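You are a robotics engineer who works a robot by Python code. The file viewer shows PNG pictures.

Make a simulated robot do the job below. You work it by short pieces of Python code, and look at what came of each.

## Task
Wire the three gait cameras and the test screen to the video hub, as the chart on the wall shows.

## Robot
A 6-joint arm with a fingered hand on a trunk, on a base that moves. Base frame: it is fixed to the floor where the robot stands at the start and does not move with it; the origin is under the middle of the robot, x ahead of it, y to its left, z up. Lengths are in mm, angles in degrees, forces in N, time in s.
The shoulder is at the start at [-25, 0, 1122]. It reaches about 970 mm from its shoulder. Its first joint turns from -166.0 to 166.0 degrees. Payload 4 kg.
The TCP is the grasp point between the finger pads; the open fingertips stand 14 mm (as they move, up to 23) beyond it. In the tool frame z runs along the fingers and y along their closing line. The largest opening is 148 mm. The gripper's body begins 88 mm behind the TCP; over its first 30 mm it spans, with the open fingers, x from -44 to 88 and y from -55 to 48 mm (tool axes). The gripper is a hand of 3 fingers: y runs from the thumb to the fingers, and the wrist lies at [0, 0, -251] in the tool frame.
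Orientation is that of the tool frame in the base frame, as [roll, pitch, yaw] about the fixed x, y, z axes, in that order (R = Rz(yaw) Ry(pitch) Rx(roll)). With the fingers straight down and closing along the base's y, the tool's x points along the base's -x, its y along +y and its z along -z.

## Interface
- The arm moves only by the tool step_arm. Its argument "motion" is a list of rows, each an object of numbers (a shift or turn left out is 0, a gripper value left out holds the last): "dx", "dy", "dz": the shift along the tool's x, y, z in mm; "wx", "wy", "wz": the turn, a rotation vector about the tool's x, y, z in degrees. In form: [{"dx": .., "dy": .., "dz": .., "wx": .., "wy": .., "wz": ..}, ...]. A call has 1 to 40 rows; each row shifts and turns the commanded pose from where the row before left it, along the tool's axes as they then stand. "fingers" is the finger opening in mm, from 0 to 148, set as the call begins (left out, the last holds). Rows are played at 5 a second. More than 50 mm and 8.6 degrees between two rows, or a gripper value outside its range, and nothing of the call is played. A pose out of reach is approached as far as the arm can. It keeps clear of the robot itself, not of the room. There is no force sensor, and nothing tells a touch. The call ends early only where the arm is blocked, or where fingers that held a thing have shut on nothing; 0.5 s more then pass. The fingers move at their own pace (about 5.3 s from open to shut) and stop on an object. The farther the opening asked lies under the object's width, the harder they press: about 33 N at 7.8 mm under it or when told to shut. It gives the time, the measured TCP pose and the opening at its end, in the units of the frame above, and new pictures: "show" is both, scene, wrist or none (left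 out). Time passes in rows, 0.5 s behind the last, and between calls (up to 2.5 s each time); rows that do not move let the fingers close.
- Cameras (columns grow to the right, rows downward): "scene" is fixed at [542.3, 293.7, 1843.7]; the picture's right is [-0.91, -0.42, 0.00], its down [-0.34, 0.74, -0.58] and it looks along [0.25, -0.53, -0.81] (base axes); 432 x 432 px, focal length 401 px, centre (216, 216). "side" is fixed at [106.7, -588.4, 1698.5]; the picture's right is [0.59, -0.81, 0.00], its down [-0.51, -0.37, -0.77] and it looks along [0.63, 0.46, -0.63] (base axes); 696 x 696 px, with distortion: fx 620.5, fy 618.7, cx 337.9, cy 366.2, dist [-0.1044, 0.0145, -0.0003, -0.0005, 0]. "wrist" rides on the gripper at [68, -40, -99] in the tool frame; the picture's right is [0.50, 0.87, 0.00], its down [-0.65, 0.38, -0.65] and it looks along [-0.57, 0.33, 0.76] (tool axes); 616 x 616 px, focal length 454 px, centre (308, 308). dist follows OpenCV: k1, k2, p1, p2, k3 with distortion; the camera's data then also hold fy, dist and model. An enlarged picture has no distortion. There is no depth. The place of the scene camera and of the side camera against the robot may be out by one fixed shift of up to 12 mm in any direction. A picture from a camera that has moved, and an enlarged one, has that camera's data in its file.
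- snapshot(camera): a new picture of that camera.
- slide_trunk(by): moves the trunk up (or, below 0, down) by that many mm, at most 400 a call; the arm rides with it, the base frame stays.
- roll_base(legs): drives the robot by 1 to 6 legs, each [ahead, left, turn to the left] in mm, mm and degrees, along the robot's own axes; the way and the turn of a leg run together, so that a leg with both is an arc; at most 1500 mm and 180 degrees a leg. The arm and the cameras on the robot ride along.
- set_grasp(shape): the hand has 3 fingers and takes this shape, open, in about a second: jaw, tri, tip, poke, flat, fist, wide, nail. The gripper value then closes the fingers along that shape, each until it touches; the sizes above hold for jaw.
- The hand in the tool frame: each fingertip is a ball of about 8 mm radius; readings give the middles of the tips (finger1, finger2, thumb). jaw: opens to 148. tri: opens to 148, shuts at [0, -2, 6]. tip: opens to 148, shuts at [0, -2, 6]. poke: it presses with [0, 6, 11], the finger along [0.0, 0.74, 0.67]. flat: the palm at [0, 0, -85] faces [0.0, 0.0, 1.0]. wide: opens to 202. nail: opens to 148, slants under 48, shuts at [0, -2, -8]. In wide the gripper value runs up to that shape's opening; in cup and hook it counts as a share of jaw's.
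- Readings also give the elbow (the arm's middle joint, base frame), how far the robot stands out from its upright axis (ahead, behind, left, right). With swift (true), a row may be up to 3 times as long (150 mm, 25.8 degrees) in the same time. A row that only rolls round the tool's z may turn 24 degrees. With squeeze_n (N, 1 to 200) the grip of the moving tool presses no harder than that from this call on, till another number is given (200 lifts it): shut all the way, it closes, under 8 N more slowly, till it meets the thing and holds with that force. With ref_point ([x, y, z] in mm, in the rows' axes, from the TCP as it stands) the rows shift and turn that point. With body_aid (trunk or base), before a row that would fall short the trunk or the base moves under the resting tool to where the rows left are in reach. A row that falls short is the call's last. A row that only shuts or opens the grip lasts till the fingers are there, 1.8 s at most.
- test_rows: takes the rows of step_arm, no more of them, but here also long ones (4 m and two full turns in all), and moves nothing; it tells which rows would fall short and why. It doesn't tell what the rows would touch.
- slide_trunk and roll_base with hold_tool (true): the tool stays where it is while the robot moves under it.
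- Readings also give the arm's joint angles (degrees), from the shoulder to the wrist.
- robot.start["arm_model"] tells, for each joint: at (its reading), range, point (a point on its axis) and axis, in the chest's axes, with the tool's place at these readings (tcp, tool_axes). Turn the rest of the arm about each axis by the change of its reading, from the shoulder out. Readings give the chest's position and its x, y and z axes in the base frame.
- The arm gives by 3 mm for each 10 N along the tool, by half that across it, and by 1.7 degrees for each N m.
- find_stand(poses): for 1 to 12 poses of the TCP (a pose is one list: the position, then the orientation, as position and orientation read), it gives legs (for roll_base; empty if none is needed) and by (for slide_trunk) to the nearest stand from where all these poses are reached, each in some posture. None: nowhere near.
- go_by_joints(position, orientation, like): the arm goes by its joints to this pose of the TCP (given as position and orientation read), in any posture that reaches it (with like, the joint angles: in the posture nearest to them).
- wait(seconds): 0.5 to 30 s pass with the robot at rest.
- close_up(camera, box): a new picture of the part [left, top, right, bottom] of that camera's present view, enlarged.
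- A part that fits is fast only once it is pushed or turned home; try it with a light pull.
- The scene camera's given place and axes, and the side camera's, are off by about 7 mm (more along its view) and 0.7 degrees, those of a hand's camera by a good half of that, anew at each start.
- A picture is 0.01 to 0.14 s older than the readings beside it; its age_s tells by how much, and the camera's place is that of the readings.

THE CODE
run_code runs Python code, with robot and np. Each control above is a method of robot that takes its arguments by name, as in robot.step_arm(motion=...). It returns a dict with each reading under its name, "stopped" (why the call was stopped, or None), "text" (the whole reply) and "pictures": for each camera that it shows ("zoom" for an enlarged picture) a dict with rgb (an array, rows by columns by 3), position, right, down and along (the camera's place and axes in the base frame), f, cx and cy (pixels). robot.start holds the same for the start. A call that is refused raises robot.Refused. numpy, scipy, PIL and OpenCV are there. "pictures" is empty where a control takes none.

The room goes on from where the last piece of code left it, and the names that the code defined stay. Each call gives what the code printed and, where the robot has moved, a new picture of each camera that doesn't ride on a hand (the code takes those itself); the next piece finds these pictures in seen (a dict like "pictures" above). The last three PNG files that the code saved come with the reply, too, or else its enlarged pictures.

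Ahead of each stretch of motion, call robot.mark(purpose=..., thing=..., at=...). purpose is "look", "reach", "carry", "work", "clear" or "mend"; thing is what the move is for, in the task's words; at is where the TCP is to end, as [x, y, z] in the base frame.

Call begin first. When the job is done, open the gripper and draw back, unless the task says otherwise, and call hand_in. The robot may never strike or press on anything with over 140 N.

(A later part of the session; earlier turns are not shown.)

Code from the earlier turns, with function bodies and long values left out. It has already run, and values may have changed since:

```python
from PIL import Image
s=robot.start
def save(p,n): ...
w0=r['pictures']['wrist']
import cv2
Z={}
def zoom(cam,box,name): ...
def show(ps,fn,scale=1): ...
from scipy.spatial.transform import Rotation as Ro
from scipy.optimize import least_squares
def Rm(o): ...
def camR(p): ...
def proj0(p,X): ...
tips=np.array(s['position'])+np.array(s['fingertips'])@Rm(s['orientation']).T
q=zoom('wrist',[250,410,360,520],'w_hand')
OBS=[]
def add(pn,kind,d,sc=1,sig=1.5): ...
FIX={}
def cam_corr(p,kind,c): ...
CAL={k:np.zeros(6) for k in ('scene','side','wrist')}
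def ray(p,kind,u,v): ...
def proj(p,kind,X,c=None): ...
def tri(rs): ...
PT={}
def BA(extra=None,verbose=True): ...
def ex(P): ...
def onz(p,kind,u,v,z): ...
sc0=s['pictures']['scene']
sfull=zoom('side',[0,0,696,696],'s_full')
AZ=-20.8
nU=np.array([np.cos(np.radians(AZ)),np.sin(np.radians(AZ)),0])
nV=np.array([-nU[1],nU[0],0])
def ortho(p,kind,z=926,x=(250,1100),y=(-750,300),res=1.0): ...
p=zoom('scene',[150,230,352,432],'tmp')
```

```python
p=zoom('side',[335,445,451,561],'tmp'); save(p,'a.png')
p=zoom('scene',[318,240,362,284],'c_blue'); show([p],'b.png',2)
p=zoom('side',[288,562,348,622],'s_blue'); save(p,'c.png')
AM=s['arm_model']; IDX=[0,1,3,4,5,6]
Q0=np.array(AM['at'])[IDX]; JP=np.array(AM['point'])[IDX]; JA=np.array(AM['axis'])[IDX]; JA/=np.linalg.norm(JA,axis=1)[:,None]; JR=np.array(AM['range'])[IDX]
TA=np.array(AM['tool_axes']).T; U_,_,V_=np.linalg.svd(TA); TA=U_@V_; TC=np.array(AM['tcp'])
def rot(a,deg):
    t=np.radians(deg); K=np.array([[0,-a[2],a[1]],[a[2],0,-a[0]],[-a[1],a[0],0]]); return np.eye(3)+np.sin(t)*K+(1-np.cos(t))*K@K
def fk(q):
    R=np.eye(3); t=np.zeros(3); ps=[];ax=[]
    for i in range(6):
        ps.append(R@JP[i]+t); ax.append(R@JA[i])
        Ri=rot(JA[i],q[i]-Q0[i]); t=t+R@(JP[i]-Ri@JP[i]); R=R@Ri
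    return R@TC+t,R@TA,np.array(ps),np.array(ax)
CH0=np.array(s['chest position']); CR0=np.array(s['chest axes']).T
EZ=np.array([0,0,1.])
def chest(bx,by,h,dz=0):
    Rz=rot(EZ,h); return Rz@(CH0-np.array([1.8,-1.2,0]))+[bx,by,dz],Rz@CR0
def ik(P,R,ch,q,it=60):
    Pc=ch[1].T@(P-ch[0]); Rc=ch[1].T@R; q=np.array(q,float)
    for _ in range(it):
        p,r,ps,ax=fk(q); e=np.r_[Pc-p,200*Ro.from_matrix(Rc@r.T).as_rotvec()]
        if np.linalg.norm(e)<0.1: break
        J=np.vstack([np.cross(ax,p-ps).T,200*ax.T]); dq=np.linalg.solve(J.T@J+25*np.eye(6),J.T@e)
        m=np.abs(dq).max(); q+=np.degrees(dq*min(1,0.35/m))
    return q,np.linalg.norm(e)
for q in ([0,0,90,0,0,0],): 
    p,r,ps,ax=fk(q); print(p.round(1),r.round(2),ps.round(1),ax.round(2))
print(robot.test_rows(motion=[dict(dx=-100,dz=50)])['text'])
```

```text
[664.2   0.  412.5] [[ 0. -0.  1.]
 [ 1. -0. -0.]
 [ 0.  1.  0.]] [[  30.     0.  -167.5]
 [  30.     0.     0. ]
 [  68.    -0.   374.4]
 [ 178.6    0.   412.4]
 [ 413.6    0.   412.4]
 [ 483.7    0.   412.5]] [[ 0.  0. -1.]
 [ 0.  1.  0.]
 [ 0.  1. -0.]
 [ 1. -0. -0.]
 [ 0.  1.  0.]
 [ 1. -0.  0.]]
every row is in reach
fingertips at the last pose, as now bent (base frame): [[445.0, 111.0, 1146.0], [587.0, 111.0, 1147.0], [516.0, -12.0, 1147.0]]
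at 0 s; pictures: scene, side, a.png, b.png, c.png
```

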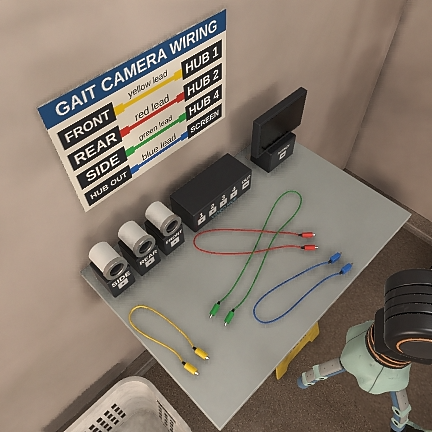

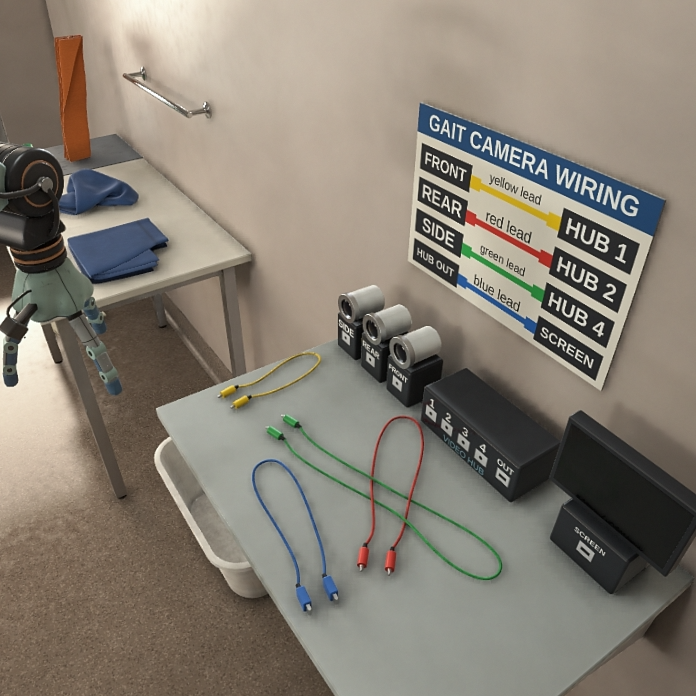

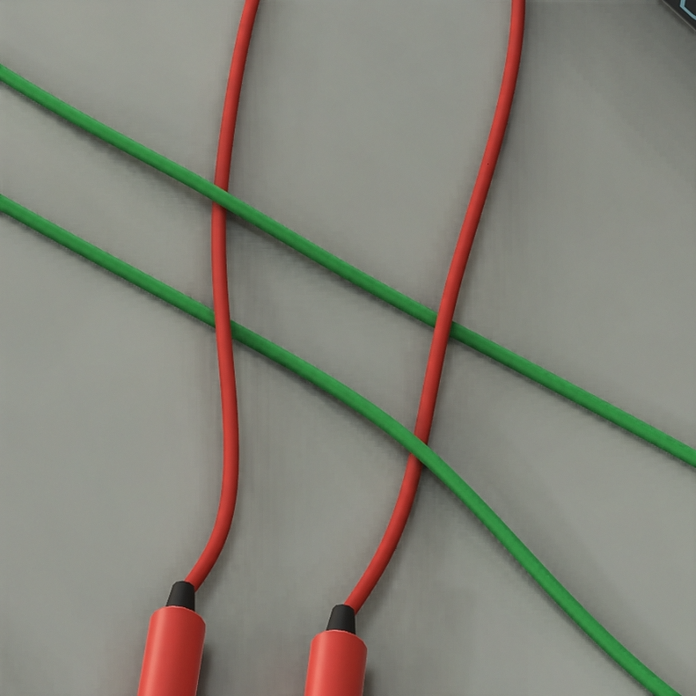

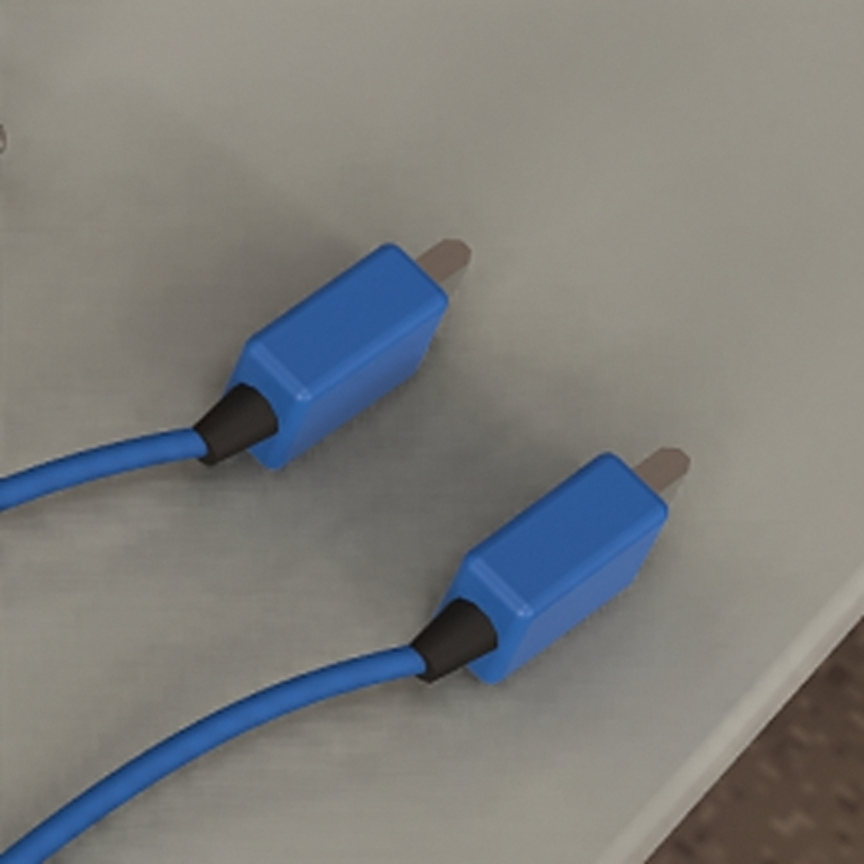

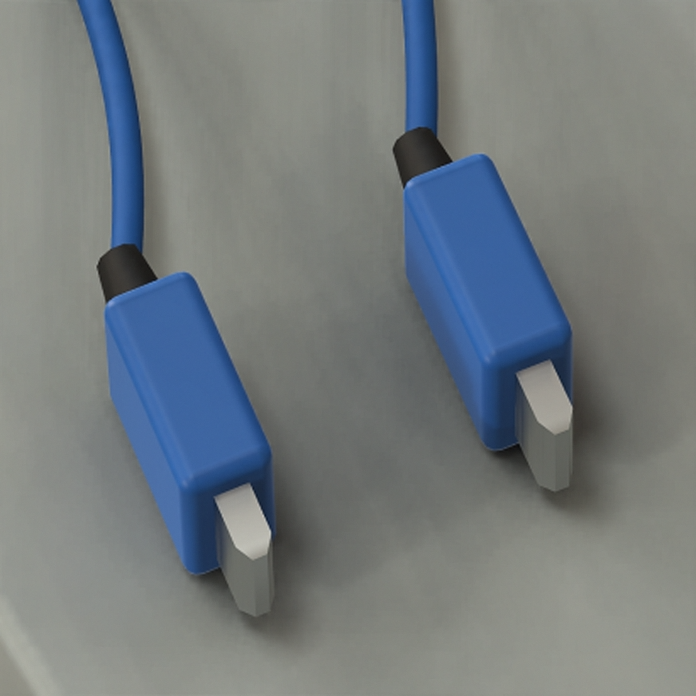

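```python
EX=np.array([1.,0,0]); EY=np.array([0,1.,0]); R00=np.array([[0,0,1],[1,0,0],[0,1,0.]])
L1=np.hypot(38,374.4); A1=np.degrees(np.arctan2(38,374.4)); L2=np.hypot(345.6,38); A2=np.degrees(np.arctan2(38,345.6))
def wrap(a): return (a+180)%360-180
def aik(P,R,ch,qp=None,flip=1):
    Pc=ch[1].T@(P-ch[0]); Rc=ch[1].T@R; W=Pc-250.6*Rc[:,2]-[30,0,0]
    q1=-np.degrees(np.arctan2(W[1],W[0])); h=np.hypot(W[0],W[1]); d=np.hypot(h,W[2])
    if d>L1+L2-1: return None
    al=np.degrees(np.arccos((L1*L1+d*d-L2*L2)/(2*L1*d))); be=180-np.degrees(np.arccos((L1*L1+L2*L2-d*d)/(2*L1*L2)))
    q2=np.degrees(np.arctan2(h,W[2]))-al-A1; q3=be+A1+A2
    M=(rot(EZ,-q1)@rot(EY,q2+q3-90)).T@Rc@R00.T
    q5=np.degrees(np.arccos(np.clip(M[0,0],-1,1))); q4=np.degrees(np.arctan2(M[1,0],-M[2,0])); q6=np.degrees(np.arctan2(M[0,1],M[0,2]))
    c=[np.array([q1,q2,q3,q4,q5,q6]),np.array([q1,q2,q3,wrap(q4+180),-q5,wrap(q6+180)])]
    if qp is None: return c[0 if flip>0 else 1]
    c=[qp+wrap(k-qp) for k in c]; return min(c,key=lambda k:np.abs(k-qp).sum())
print(aik(np.array(s['position']),Rm(s['orientation']),(CH0,CR0)))
ZT=923.8
def gR(az,th,top=30,roll=0):
    a=rot(EZ,az)@EX; t=np.radians(th); z=np.sin(t)*a-np.cos(t)*EZ; tt=np.cos(t)*a+np.sin(t)*EZ
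    return rot(a,roll)@np.array([tt,np.cross(z,tt),z]).T@rot(EZ,-top)
def gpose(X,az,th,top=30,roll=0):
    R=gR(az,th,top,roll); return np.array(X)-R@(rot(EZ,top)@np.array([-8.5,0,6])),R
def margin(q): return np.minimum(q-JR[:,0],JR[:,1]-q)
PL={}
for n in ['Y1','Y2','G1','G2','R1','R2']:
    d=PT[n+'t']-PT[n+'b']; az=np.degrees(np.arctan2(d[1],d[0])); d/=np.linalg.norm(d); PL[n]=(PT[n+'b']+16*d,az)
for n in ['B1','B2']: PL[n]=(PT[n+'b']+16*rot(EZ,-118)@EX,-118)
print(PL)
def evalpath(pl,so,turn,ch,th,top,n=14):
    X0,a0=PL[pl]; X1=PT[so]-22*nU; da=(AZ-a0)%360
    if turn<0: da-=360
    ps=[gpose(X0,a0,th,top)]+[gpose((X0+[0,0,50])*(1-t)+t*(X1-40*nU),a0+t*da,th,top) for t in np.linspace(0,1,n)]+[gpose(X1,AZ,th,top)]
    q=None;qs=[]
    for P,R in ps:
        q=aik(P,R,ch,q)
        if q is None: return -99,None
        qs.append(q)
    qs=np.array(qs); m=min(np.array([margin(q) for q in qs]).min(),np.abs(qs[:,4]).min()-8,qs[:,2].min()-28)
    return m,qs
jobs=[('G1','H4'),('G2','SIDE'),('R1','H2'),('R2','REAR'),('Y1','H1'),('Y2','FRONT'),('B1','OUT'),('B2','SCR')]
for top in (30,-90):
  for dz in (0,-120):
    out=[]
    for u in (100,140,180):
      for v in range(-100,501,100):
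        b=u*nU+v*nV; ch=chest(b[0],b[1],AZ,dz)
        ms=[max((evalpath(a,c,t,ch,45,top,8)[0],t) for t in (1,-1)) for a,c in jobs]
        out.append((min(m for m,t in ms[:6]),u,v,[(int(m),t) for m,t in ms]))
    out.sort(reverse=True); print(top,dz)
    for o in out[:4]: print('  ',o)
```

```text
[-10.06633063   2.11958083  91.48517728  -1.28664205  78.6946447  -79.77280127]
{'Y1': (array([708.44527421, 102.17704816, 930.74944814]), np.float64(169.14261626882373)), 'Y2': (array([701.06266224,  62.5735757 , 930.75349509]), np.float64(169.19459721212002)), 'G1': (array([707.70685709, -51.39765459, 930.94824483]), np.float64(85.40280276960718)), 'G2': (array([667.88806019, -48.33271584, 930.86022057]), np.float64(85.0610428213267)), 'R1': (array([ 556.70677166, -303.92563939,  930.80402937]), np.float64(-153.5988740331095)), 'R2': (array([ 574.23534061, -339.67897404,  930.84672532]), np.float64(-153.75013730979356)), 'B1': (array([ 484.37162726, -294.23897379,  934.42389131]), -118), 'B2': (array([ 450.07535797, -274.3377912 ,  934.33083501]), -118)}
30 0
   (np.float64(-57.42015727774353), 140, 200, [(14, -1), (-1, -1), (-45, 1), (-57, 1), (-5, -1), (-5, -1), (-99, -1), (-99, 1)])
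   (-99, 180, 500, [(-99, 1), (-4, -1), (-99, 1), (-99, 1), (-31, 1), (-63, 1), (-99, 1), (-99, 1)])
   (-99, 180, 400, [(11, -1), (-1, -1), (-6, 1), (-99, 1), (0, -1), (-1, -1), (-99, 1), (-99, 1)])
   (-99, 180, 300, [(22, -1), (-10, 1), (-64, 1), (-99, -1), (6, -1), (4, -1), (-47, 1), (-99, 1)])
30 -120
   (np.float64(-10.043144800659817), 180, 300, [(10, -1), (0, -1), (-5, 1), (0, 1), (-7, -1), (-10, -1), (2, 1), (-99, 1)])
   (np.float64(-76.85495065916285), 180, 100, [(11, -1), (2, -1), (-67, 1), (-76, 1), (-21, -1), (-16, -1), (-99, -1), (-99, -1)])
   (-99, 180, 500, [(-99, 1), (-99, 1), (-99, 1), (-99, 1), (-99, -1), (-99, -1), (-99, 1), (-99, 1)])
   (-99, 180, 400, [(-1, -1), (2, -1), (2, 1), (-99, 1), (-16, -1), (-99, -1), (-99, 1), (-99, 1)])
-90 0
   (np.float64(-5.778435245007515), 140, 200, [(14, -1), (-1, -1), (-4, 1), (-3, 1), (-5, -1), (-5, -1), (-99, -1), (-99, 1)])
   (np.float64(-71.79699117262976), 180, 300, [(22, -1), (-9, 1), (0, 1), (-71, 1), (6, -1), (4, 1), (-3, 1), (-99, 1)])
   (-99, 180, 500, [(-99, 1), (-4, -1), (-99, 1), (-99, 1), (2, 1), (-2, 1), (-99, 1), (-99, 1)])
   (-99, 180, 400, [(11, -1), (-1, -1), (-6, 1), (-99, 1), (0, -1), (0, 1), (-99, 1), (-99, 1)])
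-90 -120
   (np.float64(-74.26800655186543), 180, 200, [(19, -1), (-67, -1), (-74, 1), (1, 1), (-9, 1), (-8, 1), (-79, 1), (-99, 1)])
   (np.float64(-77.89245017389004), 180, 100, [(11, -1), (-77, -1), (3, 1), (9, 1), (-21, -1), (-16, -1), (-76, 1), (-78, 1)])
   (np.float64(-79.35650404825421), 180, 300, [(10, -1), (-30, -1), (-79, 1), (-44, 1), (-7, -1), (-5, 1), (-77, 1), (-99, 1)])
   (-99, 180, 500, [(-99, 1), (-99, 1), (-99, 1), (-99, 1), (-75, 1), (-79, 1), (-99, 1), (-99, 1)])
at 0 s; pictures: none, as the robot has not moved
```

```python
p=zoom('scene',[282,282,432,432],'tmp'); show([p],'a.png',2)
p=zoom('side',[0,60,300,360],'tmp'); save(p,'b.png')
def eul(R): return Ro.from_matrix(R).as_euler('xyz',degrees=True)
def pl6(P,R): return [float(x) for x in np.r_[P,eul(R)]]
for names in (['Y1','Y2','H1','FRONT'],['G1','G2','SIDE','H4'],['R1','R2','REAR','H2'],['Y1','Y2','H1','FRONT','G1','G2','SIDE','H4','R1','R2','REAR','H2']):
    ps=[pl6(*(gpose(*PL[n],45) if n in PL else gpose(PT[n]-22*nU,AZ,45))) for n in names]
    print(names,robot.find_stand(poses=ps)['text'])
# device sizes
def onu(p,kind,u,v,U):
    o,d=ray(p,kind,u,v); X=o+d*(U-o@nU)/(d@nU); return np.array([X@nU,X@nV,X[2]-ZT]).round(1)
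X,e=tri([ray(Z['s_cam'],'side',310,179),ray(Z['c_cam'],'scene',411/2,277/2)]); print('lens centre',X@nU,X@nV,X[2]-ZT,e)
print('lens top',onu(Z['s_cam'],'side',310,91,X@nU))
print('hub top',onu(Z['s_hub'],'side',600,503,874.4))
print('scr base top',onu(Z['s_scr'],'side',575,420,874.4))
X,e=tri([ray(sfull,'side',553,414),ray(Z['c_scr'],'scene',177/2,120/2)]); print('screen top left',X@nU,X@nV,X[2]-ZT,e)
for n in ['SIDE','REAR','FRONT','H1','H2','H4','OUT','SCR']: print(n,round(PT[n]@nU,1),round(PT[n]@nV,1))
```

```text
['Y1', 'Y2', 'H1', 'FRONT'] legs: [[375.0, 75.0, 0.0]]
by: 0.0
['G1', 'G2', 'SIDE', 'H4'] legs: [[225.0, 0.0, 0.0]]
by: 0.0
['R1', 'R2', 'REAR', 'H2'] legs: [[225.0, -75.0, 0.0]]
by: 0.0
['Y1', 'Y2', 'H1', 'FRONT', 'G1', 'G2', 'SIDE', 'H4', 'R1', 'R2', 'REAR', 'H2'] legs: [[375.0, 75.0, 0.0]]
by: 0.0
lens centre 875.6492713320232 246.43635599391627 109.10309180456215 [0.02, 0.02]
lens top [875.6 248.4 140.9]
hub top [ 874.4 -134.8   85.2]
scr base top [ 874.4 -333.9   85.6]
screen top left 894.6168621842025 -174.06527305498875 211.74757308848098 [0.88, 0.88]
SIDE 874.3 330.5
REAR 874.4 246.2
FRONT 874.4 161.5
H1 874.3 64.7
H2 874.2 22.9
H4 874.3 -60.9
OUT 874.3 -110.9
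SCR 874.1 -277.5
at 0 s; pictures: scene, side, a.png, b.png
```

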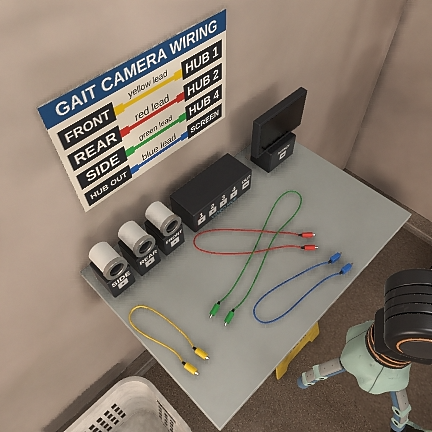

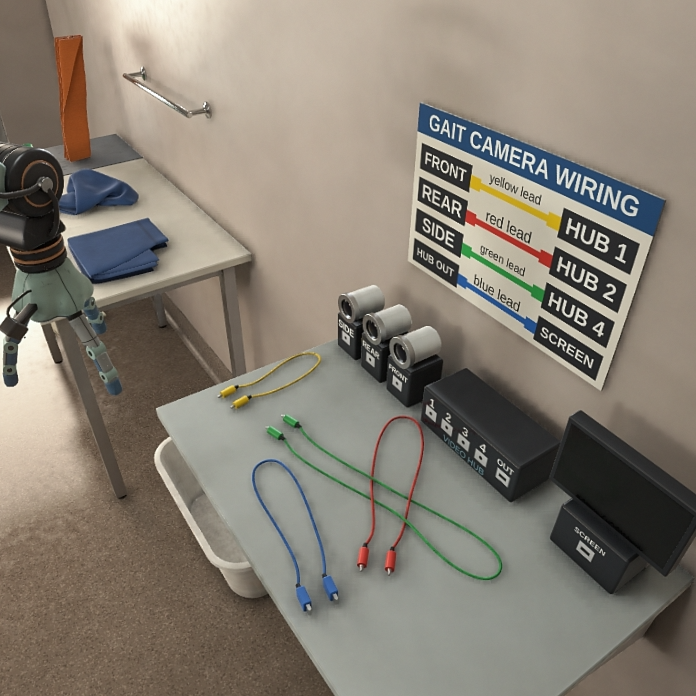

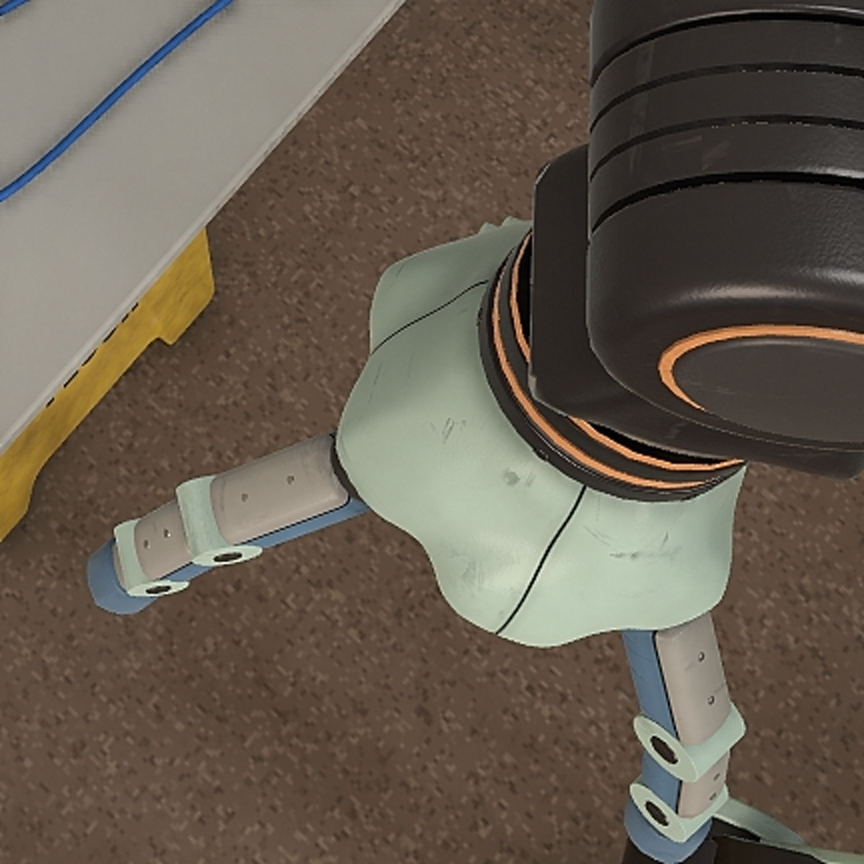

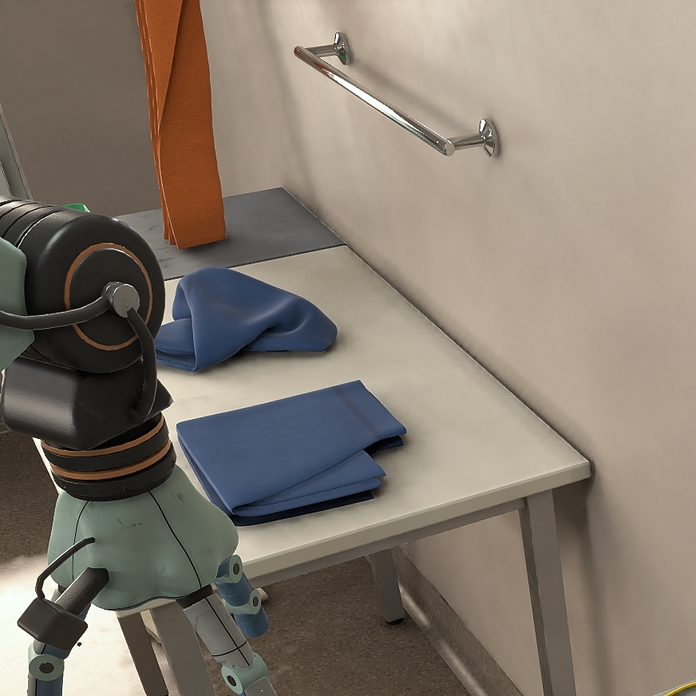

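```python
TH=dict(Y=46,G=54,R=52,B=52)
def table(u,v,dz,top,h=0):
    b=u*nU+v*nV; ch=chest(b[0],b[1],h,dz); print('stand',u,v,dz,top,b.round(0))
    for n in PL:
        q=aik(*gpose(*PL[n],TH[n[0]],top),ch); q2=aik(*gpose(PL[n][0]+[0,0,50],PL[n][1],TH[n[0]],top),ch)
        print('  ',n,None if q is None else q.round(0),None if q2 is None else q2.round(0))
    for n in ['SIDE','REAR','FRONT','H1','H2','H4','OUT','SCR']:
        q=aik(*gpose(PT[n]-22*nU,AZ,54,top),ch); q2=aik(*gpose(PT[n]-70*nU,AZ,54,top),ch)
        print('  ',n,None if q is None else q.round(0),None if q2 is None else q2.round(0))
table(215,230,0,30); table(215,150,45,30); table(200,0,0,30)
```

```text
stand 215 230 0 30 [283. 139.   0.]
   Y1 [   6.   49.   70.    4.   99. -117.] [   7.   45.   70.    4.  104. -117.]
   Y2 [  10.   49.   71.    2.   99. -120.] [  10.   45.   70.    1.  103. -120.]
   G1 [ 42.  48.  84.  44.  87. -90.] [ 42.  43.  84.  44.  91. -87.]
   G2 [ 44.  44.  92.  43.  85. -94.] [ 45.  39.  92.  42.  89. -91.]
   R1 [  37.   47.   81.  -42.   77. -162.] [  37.   43.   81.  -41.   81. -166.]
   R2 [  38.   53.   70.  -42.   81. -167.] [  39.   48.   70.  -41.   84. -170.]
   B1 [  39.   29.  122.  -80.   47. -149.] [  39.   22.  122.  -75.   48. -159.]
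   B2 [  40.   27.  130.  -85.   46. -143.] [  40.   19.  130.  -79.   47. -154.]
   SIDE [   7.   30.  110. -154.   23. -136.] [   6.   26.  120. -155.   28. -133.]
   REAR [  18.   29.  113. -177.   23. -119.] [  17.   25.  123. -177.   29. -119.]
   FRONT [  28.   30.  112.  160.   25. -103.] [  29.   26.  122.  162.   30. -106.]
   H1 [ 40.  33. 108. 137.  27. -87.] [ 42.  29. 117. 140.  32. -93.]
   H2 [ 44.  35. 105. 128.  28. -81.] [ 47.  31. 114. 131.  33. -87.]
   H4 [ 52.  40.  96. 111.  31. -68.] [ 55.  36. 105. 115.  35. -76.]
   OUT [ 57.  43.  89. 102.  33. -61.] [ 60.  39.  98. 106.  37. -69.]
   SCR [ 68.  62.  53.  73.  44. -34.] [ 71.  56.  66.  80.  45. -44.]
stand 215 150 45 30 [254.  64.   0.]
   Y1 [  -0.   57.   61.    8.   99. -111.] [  -0.   53.   62.    8.  103. -110.]
   Y2 [   3.   56.   63.    6.   98. -114.] [   3.   52.   64.    6.  102. -114.]
   G1 [ 34.  49.  89.  50.  78. -91.] [ 34.  44.  90.  49.  81. -87.]
   G2 [ 36.  46.  97.  50.  76. -96.] [ 37.  40.  98.  49.  79. -92.]
   R1 [  29.   50.   85.  -38.   77. -154.] [  29.   44.   86.  -38.   80. -157.]
   R2 [  31.   54.   75.  -39.   80. -158.] [  31.   49.   76.  -39.   83. -161.]
   B1 [  27.   34.  125.  -77.   50. -139.] [  28.   26.  126.  -72.   52. -147.]
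   B2 [  27.   32.  132.  -81.   49. -132.] [  28.   24.  133.  -75.   51. -141.]
   SIDE [  -2.   38.  105. -139.   28. -144.] [  -4.   34.  114. -141.   33. -139.]
   REAR [   8.   35.  110. -159.   28. -130.] [   6.   32.  120. -160.   34. -128.]
   FRONT [  18.   35.  113. -178.   29. -118.] [  18.   31.  122. -178.   35. -118.]
   H1 [  30.   36.  111.  160.   30. -105.] [  31.   32.  121.  162.   35. -108.]
   H2 [ 35.  37. 110. 152.  30. -99.] [  36.   34.  119.  153.   36. -103.]
   H4 [ 44.  40. 104. 134.  31. -88.] [ 47.  37. 113. 137.  36. -94.]
   OUT [ 49.  43.  99. 124.  32. -81.] [ 52.  39. 108. 127.  37. -87.]
   SCR [ 63.  56.  73.  92.  37. -54.] [ 66.  51.  83.  97.  40. -63.]
stand 200 0 0 30 [187. -71.   0.]
   Y1 None None
   Y2 None None
   G1 [ 19.  43.  90.  58.  73. -80.] [ 19.  38.  90.  57.  75. -76.]
   G2 [ 20.  39.  99.  59.  70. -85.] [ 20.  33. 100.  57.  73. -81.]
   R1 [  14.   46.   82.  -29.   88. -148.] [  14.   41.   82.  -30.   92. -151.]
   R2 [  17.   49.   74.  -31.   91. -152.] [  17.   45.   74.  -31.   95. -155.]
   B1 [   7.   28.  121.  -55.   62. -145.] [   7.   21.  121.  -52.   66. -151.]
   B2 [   4.   25.  128.  -55.   61. -140.] [   5.   18.  128.  -52.   65. -147.]
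   SIDE [-15.  42.  84. -96.  30. 178.] [ -18.   38.   94. -102.   33. -173.]
   REAR [  -8.   37.   96. -114.   25. -167.] [ -10.   32.  105. -119.   29. -159.]
   FRONT [   1.   33.  104. -135.   23. -150.] [  -1.   29.  113. -139.   28. -144.]
   H1 [  12.   31.  109. -163.   22. -129.] [  11.   26.  118. -164.   27. -127.]
   H2 [  17.   30.  110. -175.   22. -120.] [  17.   26.  120. -175.   27. -120.]
   H4 [  27.   31.  109.  161.   23. -104.] [  28.   27.  119.  163.   28. -106.]
   OUT [ 33.  32. 108. 148.  24. -94.] [ 34.  28. 117. 151.  29. -99.]
   SCR [ 50.  40.  94. 112.  29. -67.] [ 53.  36. 104. 116.  33. -76.]
at 0 s; pictures: none, as the robot has not moved
```

```python
P,R=gpose(*PL['Y1'],46)
robot.mark(purpose='reach',thing='yellow lead, first plug',at=[float(x) for x in P])
r=robot.roll_base(legs=[[270,112,0]]); print(r['text']); print({a:b for a,b in r['pictures']['scene'].items() if a!='rgb'})
last=r
w=robot.snapshot(camera='wrist')['pictures']['wrist']; save(w,'a.png')
```

```text
clock: 2.1
position: [686.5, 181.7, 1204.0]
orientation: [179.9, 0.1, -180.0]
finger_gap: 147.8
shape: jaw
fingertips: [[71.4, 41.5, 6.3], [-71.7, 41.6, 6.0], [0.6, -82.5, 6.5]]
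joint angles: [-10.1, 2.0, 0.0, 91.7, -1.4, 78.6, -79.8]
elbow: [345.2, 124.2, 1483.1]
trunk travel left (down, up): [-272.0, 45.0]
robot x, y, heading: [270.1, 114.8, -0.2]
stands out: [498.0, 281.0, 363.0, 260.0]
chest position: [213.9, 112.4, 1125.3]
chest axes: [[0.9909, 0.0001, -0.1349], [0.0, 1.0, 0.0005], [0.1349, -0.0005, 0.9909]]
{'position': array([ 542.3,  293.7, 1843.7]), 'right': array([-0.9058, -0.4237,  0.    ]), 'down': array([-0.3442,  0.736 , -0.583 ]), 'along': array([ 0.247 , -0.5281, -0.8125]), 'f': 401.4, 'cx': 216.0, 'cy': 216.0, 'age_s': 0.108}
at 2 s; pictures: scene, side, a.png
```

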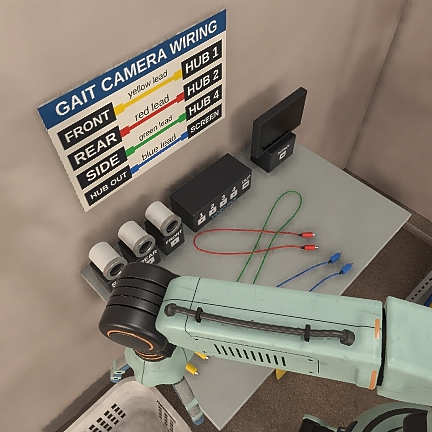

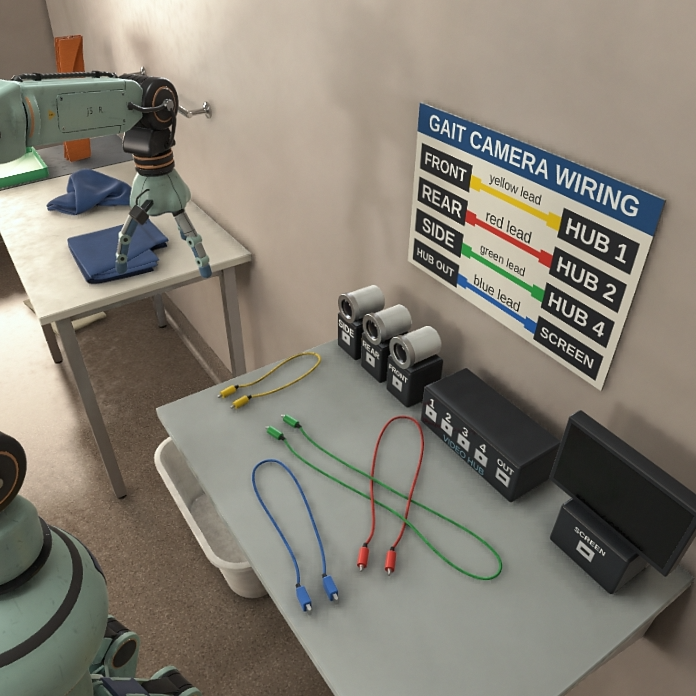

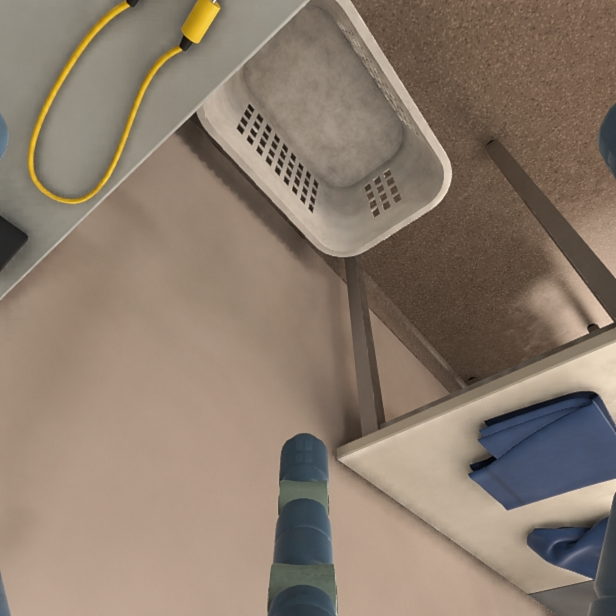

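```python
from scipy.spatial.transform import Slerp
zoom('wrist',[120,0,230,110],'w1_y')
CP=np.array(last['position'],float); CR=Rm(last['orientation']); LOG=[]
def rows_for(poses):
    p,R=CP.copy(),CR.copy(); rows=[]
    for P,Q in poses:
        d=R.T@(P-p); w=np.degrees(Ro.from_matrix(R.T@Q).as_rotvec())
        rows.append({k:round(float(x),4) for k,x in zip(['dx','dy','dz','wx','wy','wz'],np.r_[d,w])}); p,R=P,Q
    return rows
def chnow():
    M=np.array(last['chest axes']).T; U,_,V=np.linalg.svd(M); return np.array(last['chest position']),U@V
def qnow(): return np.array(last['joint angles'])[IDX]
def mpose(): return np.array(last['position']),Rm(last['orientation'])
def tipsw(): P,R=mpose(); return P+np.array(last['fingertips'])@R.T
def play(poses,**kw):
    global CP,CR,last
    r=robot.step_arm(motion=rows_for(poses),**kw); last=r
    CP,CR=np.array(poses[-1][0],float),np.array(poses[-1][1])
    P,R=mpose(); LOG.append((CP,CR,r))
    print('t',r['clock'],'stopped',r['stopped'],'pos',P,'err',(P-CP).round(1),np.degrees(Ro.from_matrix(R@CR.T).as_rotvec()).round(2),'gap',r['finger_gap'],'\n tips',r['fingertips'],'q',qnow(),'chest',r['chest position'])
    if r['stopped']: print(r['text'])
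    return r
def ease(n): t=np.arange(1,n+1)/n; return 0.5*t+0.5*(3*t*t-2*t**3)
def line(P,R,n,P0=None,R0=None,e=True):
    P0=CP if P0 is None else P0; R0=CR if R0 is None else R0
    sl=Slerp([0,1],Ro.from_matrix([R0,R])); ts=np.clip(ease(n) if e else np.arange(1,n+1)/n,0,1)
    return [(P0+(P-P0)*t,sl(t).as_matrix()) for t in ts]
def test(poses): 
    t=robot.test_rows(motion=rows_for(poses))['text']; print(t); return t.startswith('every row')
P,R=gpose(PL['Y1'][0]+[0,0,35],PL['Y1'][1],47)
ps=line(P,R,20)
if test(ps):
    play(ps,fingers=34)
    w=robot.snapshot(camera='wrist')['pictures']['wrist']; save(w,'a.png')
    p=zoom('side',[190,290,330,430],'tmp'); save(p,'b.png')
    save(Z['w1_y'],'c.png')
```

```text
every row is in reach
fingertips at the last pose, as now bent (base frame): [[648.0, 114.0, 1031.0], [743.0, 168.0, 940.0], [716.0, 28.0, 941.0]]
t 6.6 stopped None pos [706.6 102.9 974.7] err [-0.5  0.5 -1.4] [-0.02 -0.12  0.07] gap 33.1 
 tips [[22.4, 11.3, 5.7], [-21.9, 11.5, 6.1], [0.4, -25.1, 6.3]] q [   4.    48.1   66.7    5.5  104.1 -114.4] chest [216.5, 112.1, 1125.7]
at 7 s; pictures: scene, side, a.png, b.png, c.png
```

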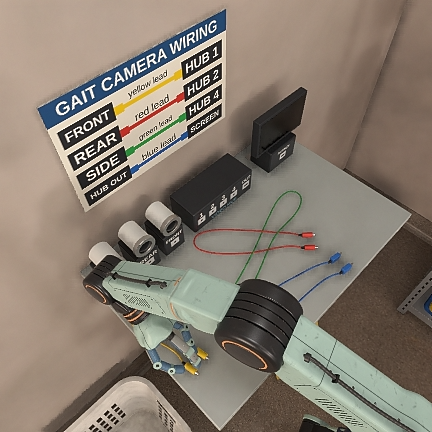

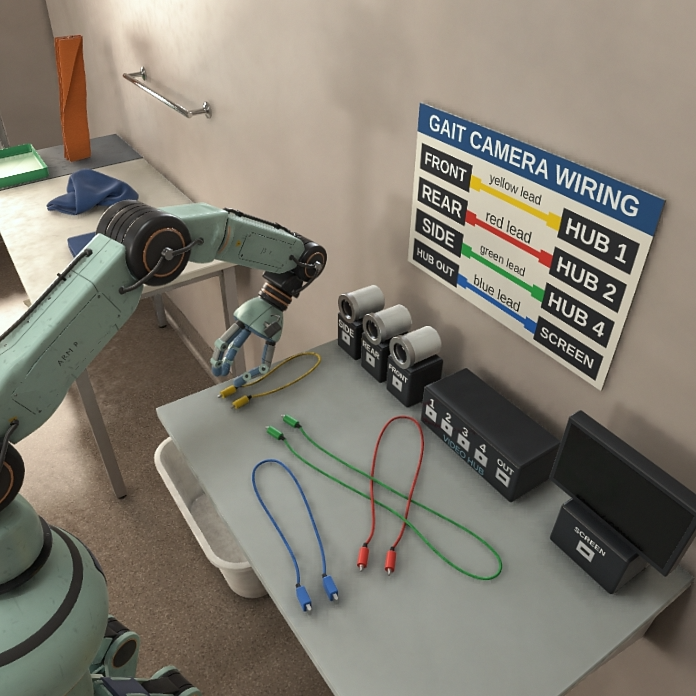

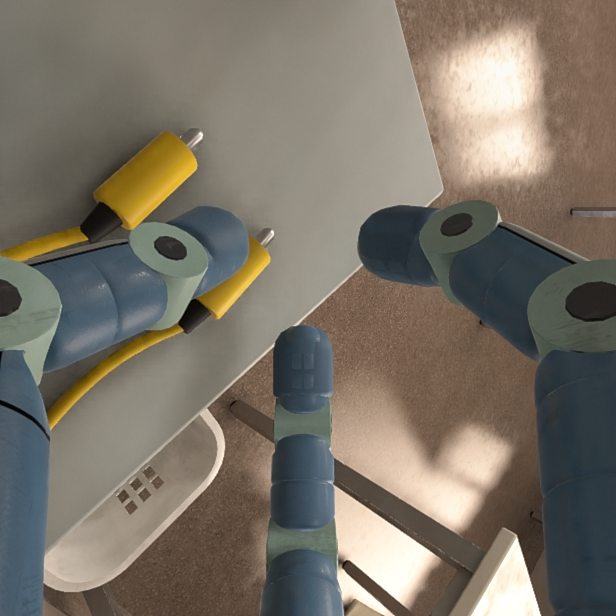

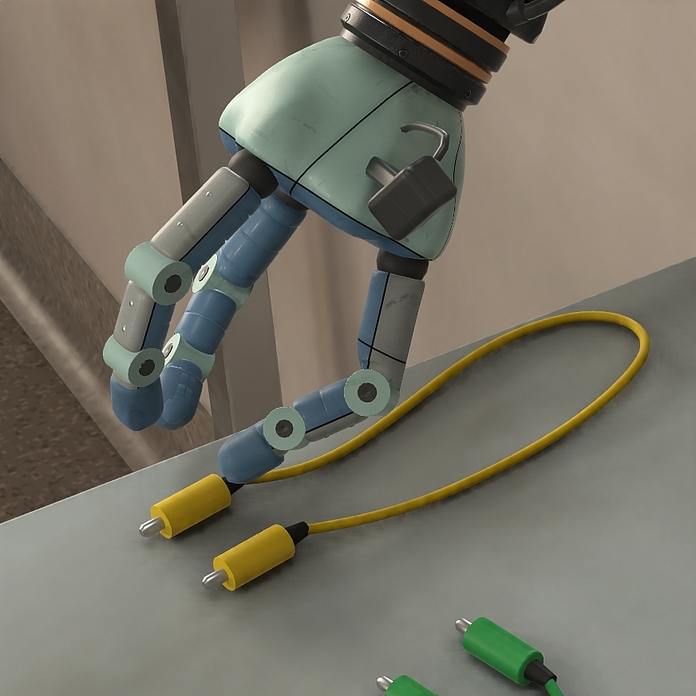

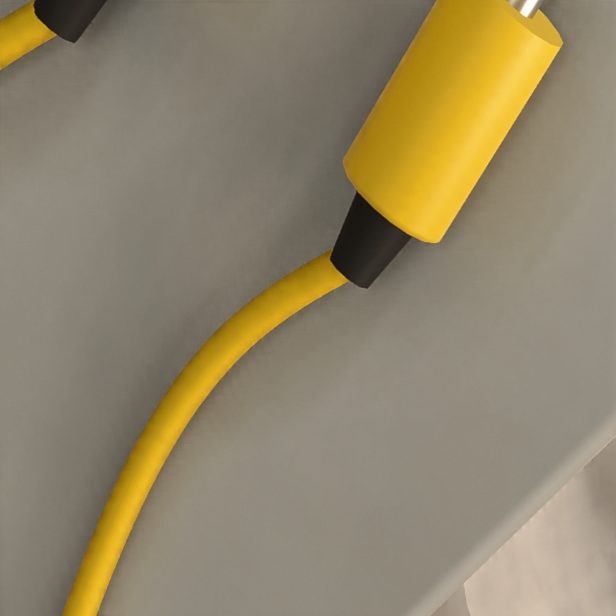

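```python
def mark(p,kind,Xs,col=(255,0,255),im=None,sc=1,size=9):
    if im is None:
        im=p['rgb'].copy()
        if sc!=1: im=cv2.resize(im,None,fx=sc,fy=sc,interpolation=cv2.INTER_CUBIC)
    for u,v in proj(p,kind,Xs)*sc:
        if abs(u)<5000 and abs(v)<5000: cv2.drawMarker(im,(int(u),int(v)),col,0,size,1)
    return im
side0=s['pictures']['side']
def fullpix(cam,X):
    if cam=='wrist': p=robot.snapshot(camera='wrist')['pictures']['wrist']; return proj(p,cam,X)[0],616
    if cam=='scene': return proj(sc0,cam,X)[0],432
    o,R=cam_corr(side0,'side',CAL['side']); q=(X-o)@R; x,y=q[:2]/q[2]; r2=x*x+y*y; k=1-0.1044*r2+0.0145*r2*r2
    return np.array([620.5*x*k+337.9,618.7*y*k+366.2]),696
def zat(cam,X,w,name):
    c,N=fullpix(cam,np.array(X,float)); l=int(np.clip(c[0]-w/2,0,N-w)); t=int(np.clip(c[1]-w/2,0,N-w))
    return zoom(cam,[l,t,l+w,t+w],name)
def sv(im,fn): Image.fromarray(im).save(fn)
T2=tipsw(); pose2=mpose(); Ys=np.array([PT[n] for n in ['Y1t','Y1b','Y2t','Y2b']])
p=zoom('wrist',[60,110,300,350],'w2'); sv(mark(p,'wrist',np.vstack([T2,Ys])),'a.png')
p=zat('side',T2.mean(0)+[10,-10,-10],90,'s2'); sv(mark(p,'side',np.vstack([T2,Ys])),'b.png')
p=zat('scene',T2.mean(0)+[10,-10,-10],72,'c2'); sv(mark(p,'scene',np.vstack([T2,Ys]),sc=2),'c.png')
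```

```text
at 7 s; pictures: a.png, b.png, c.png
```

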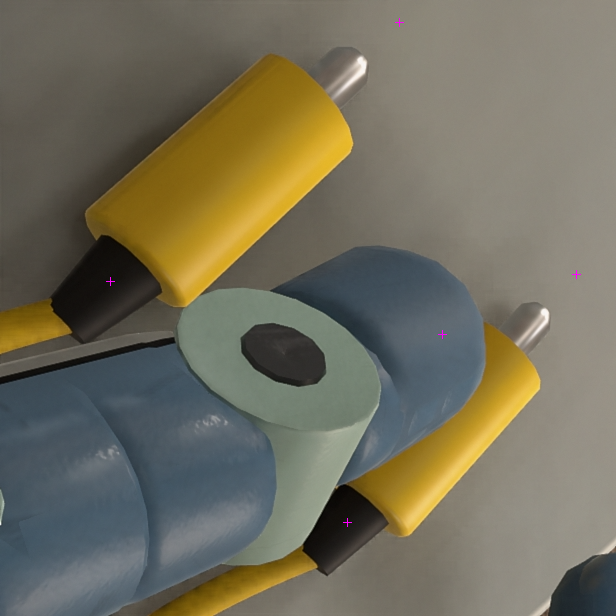

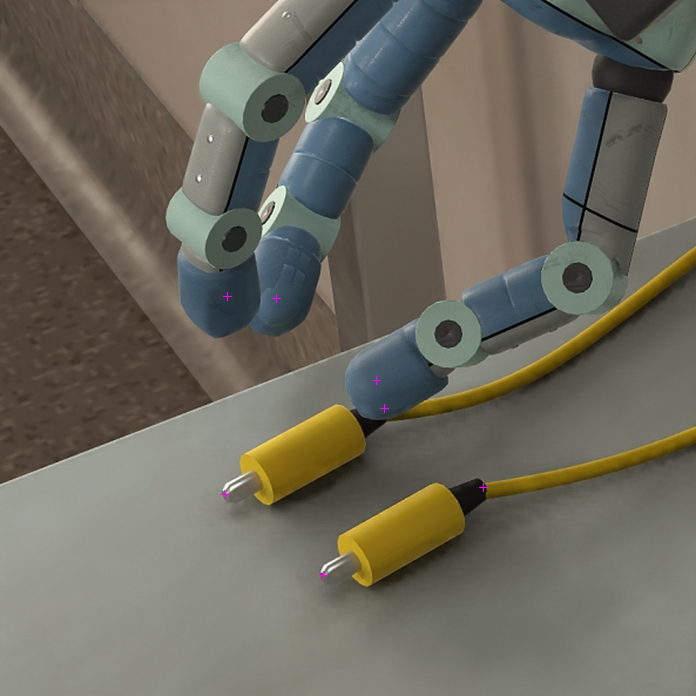

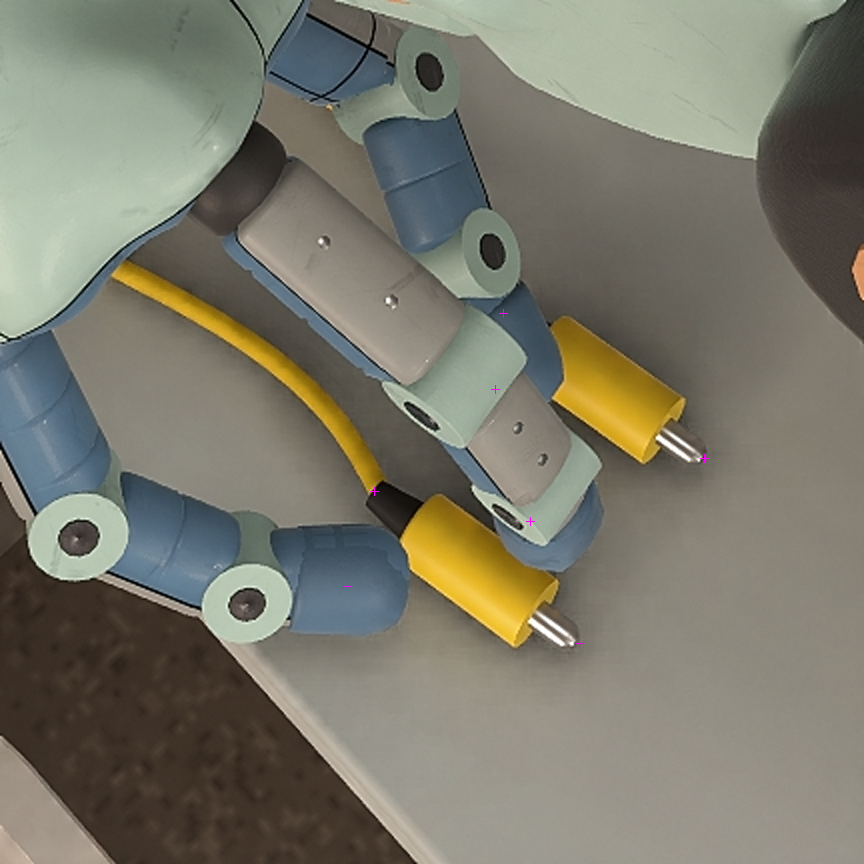

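```python
def mount(p,pose): return (pose[1].T@(p['position']-pose[0])).round(2), eul(pose[1].T@camR(p)).round(2)
pose0=(np.array(s['position']),Rm(s['orientation'])); pose1=(np.array([686.5,181.7,1204.0]),Rm([179.9,0.1,-180]))
print(mount(w0,pose0),mount(Z['w1_y'],pose1),mount(Z['w2'],pose2))
p=zoom('wrist',[340,150,616,426],'w2b'); save(p,'a.png')
p=zoom('wrist',[170,310,440,580],'w2c'); save(p,'b.png')
print(Z['w2']['f'],Z['w2']['cx'],Z['c2']['f'],Z['c_hand']['f'],Z['c_hand']['cx'],(216-288)*432/102)
```

```text
(array([ 69.3 , -38.33, -97.87]), array([-40.76,  -0.08,  60.04])) (array([ 68.83, -38.93, -97.99]), array([-40.81,  -0.05,  59.99])) (array([ 67.88, -39.43, -98.87]), array([-40.81,   0.03,  60.02]))
1166.7 636.5 2408.4 1700.1 -304.9 -304.94117647058823
at 7 s; pictures: a.png, b.png
```

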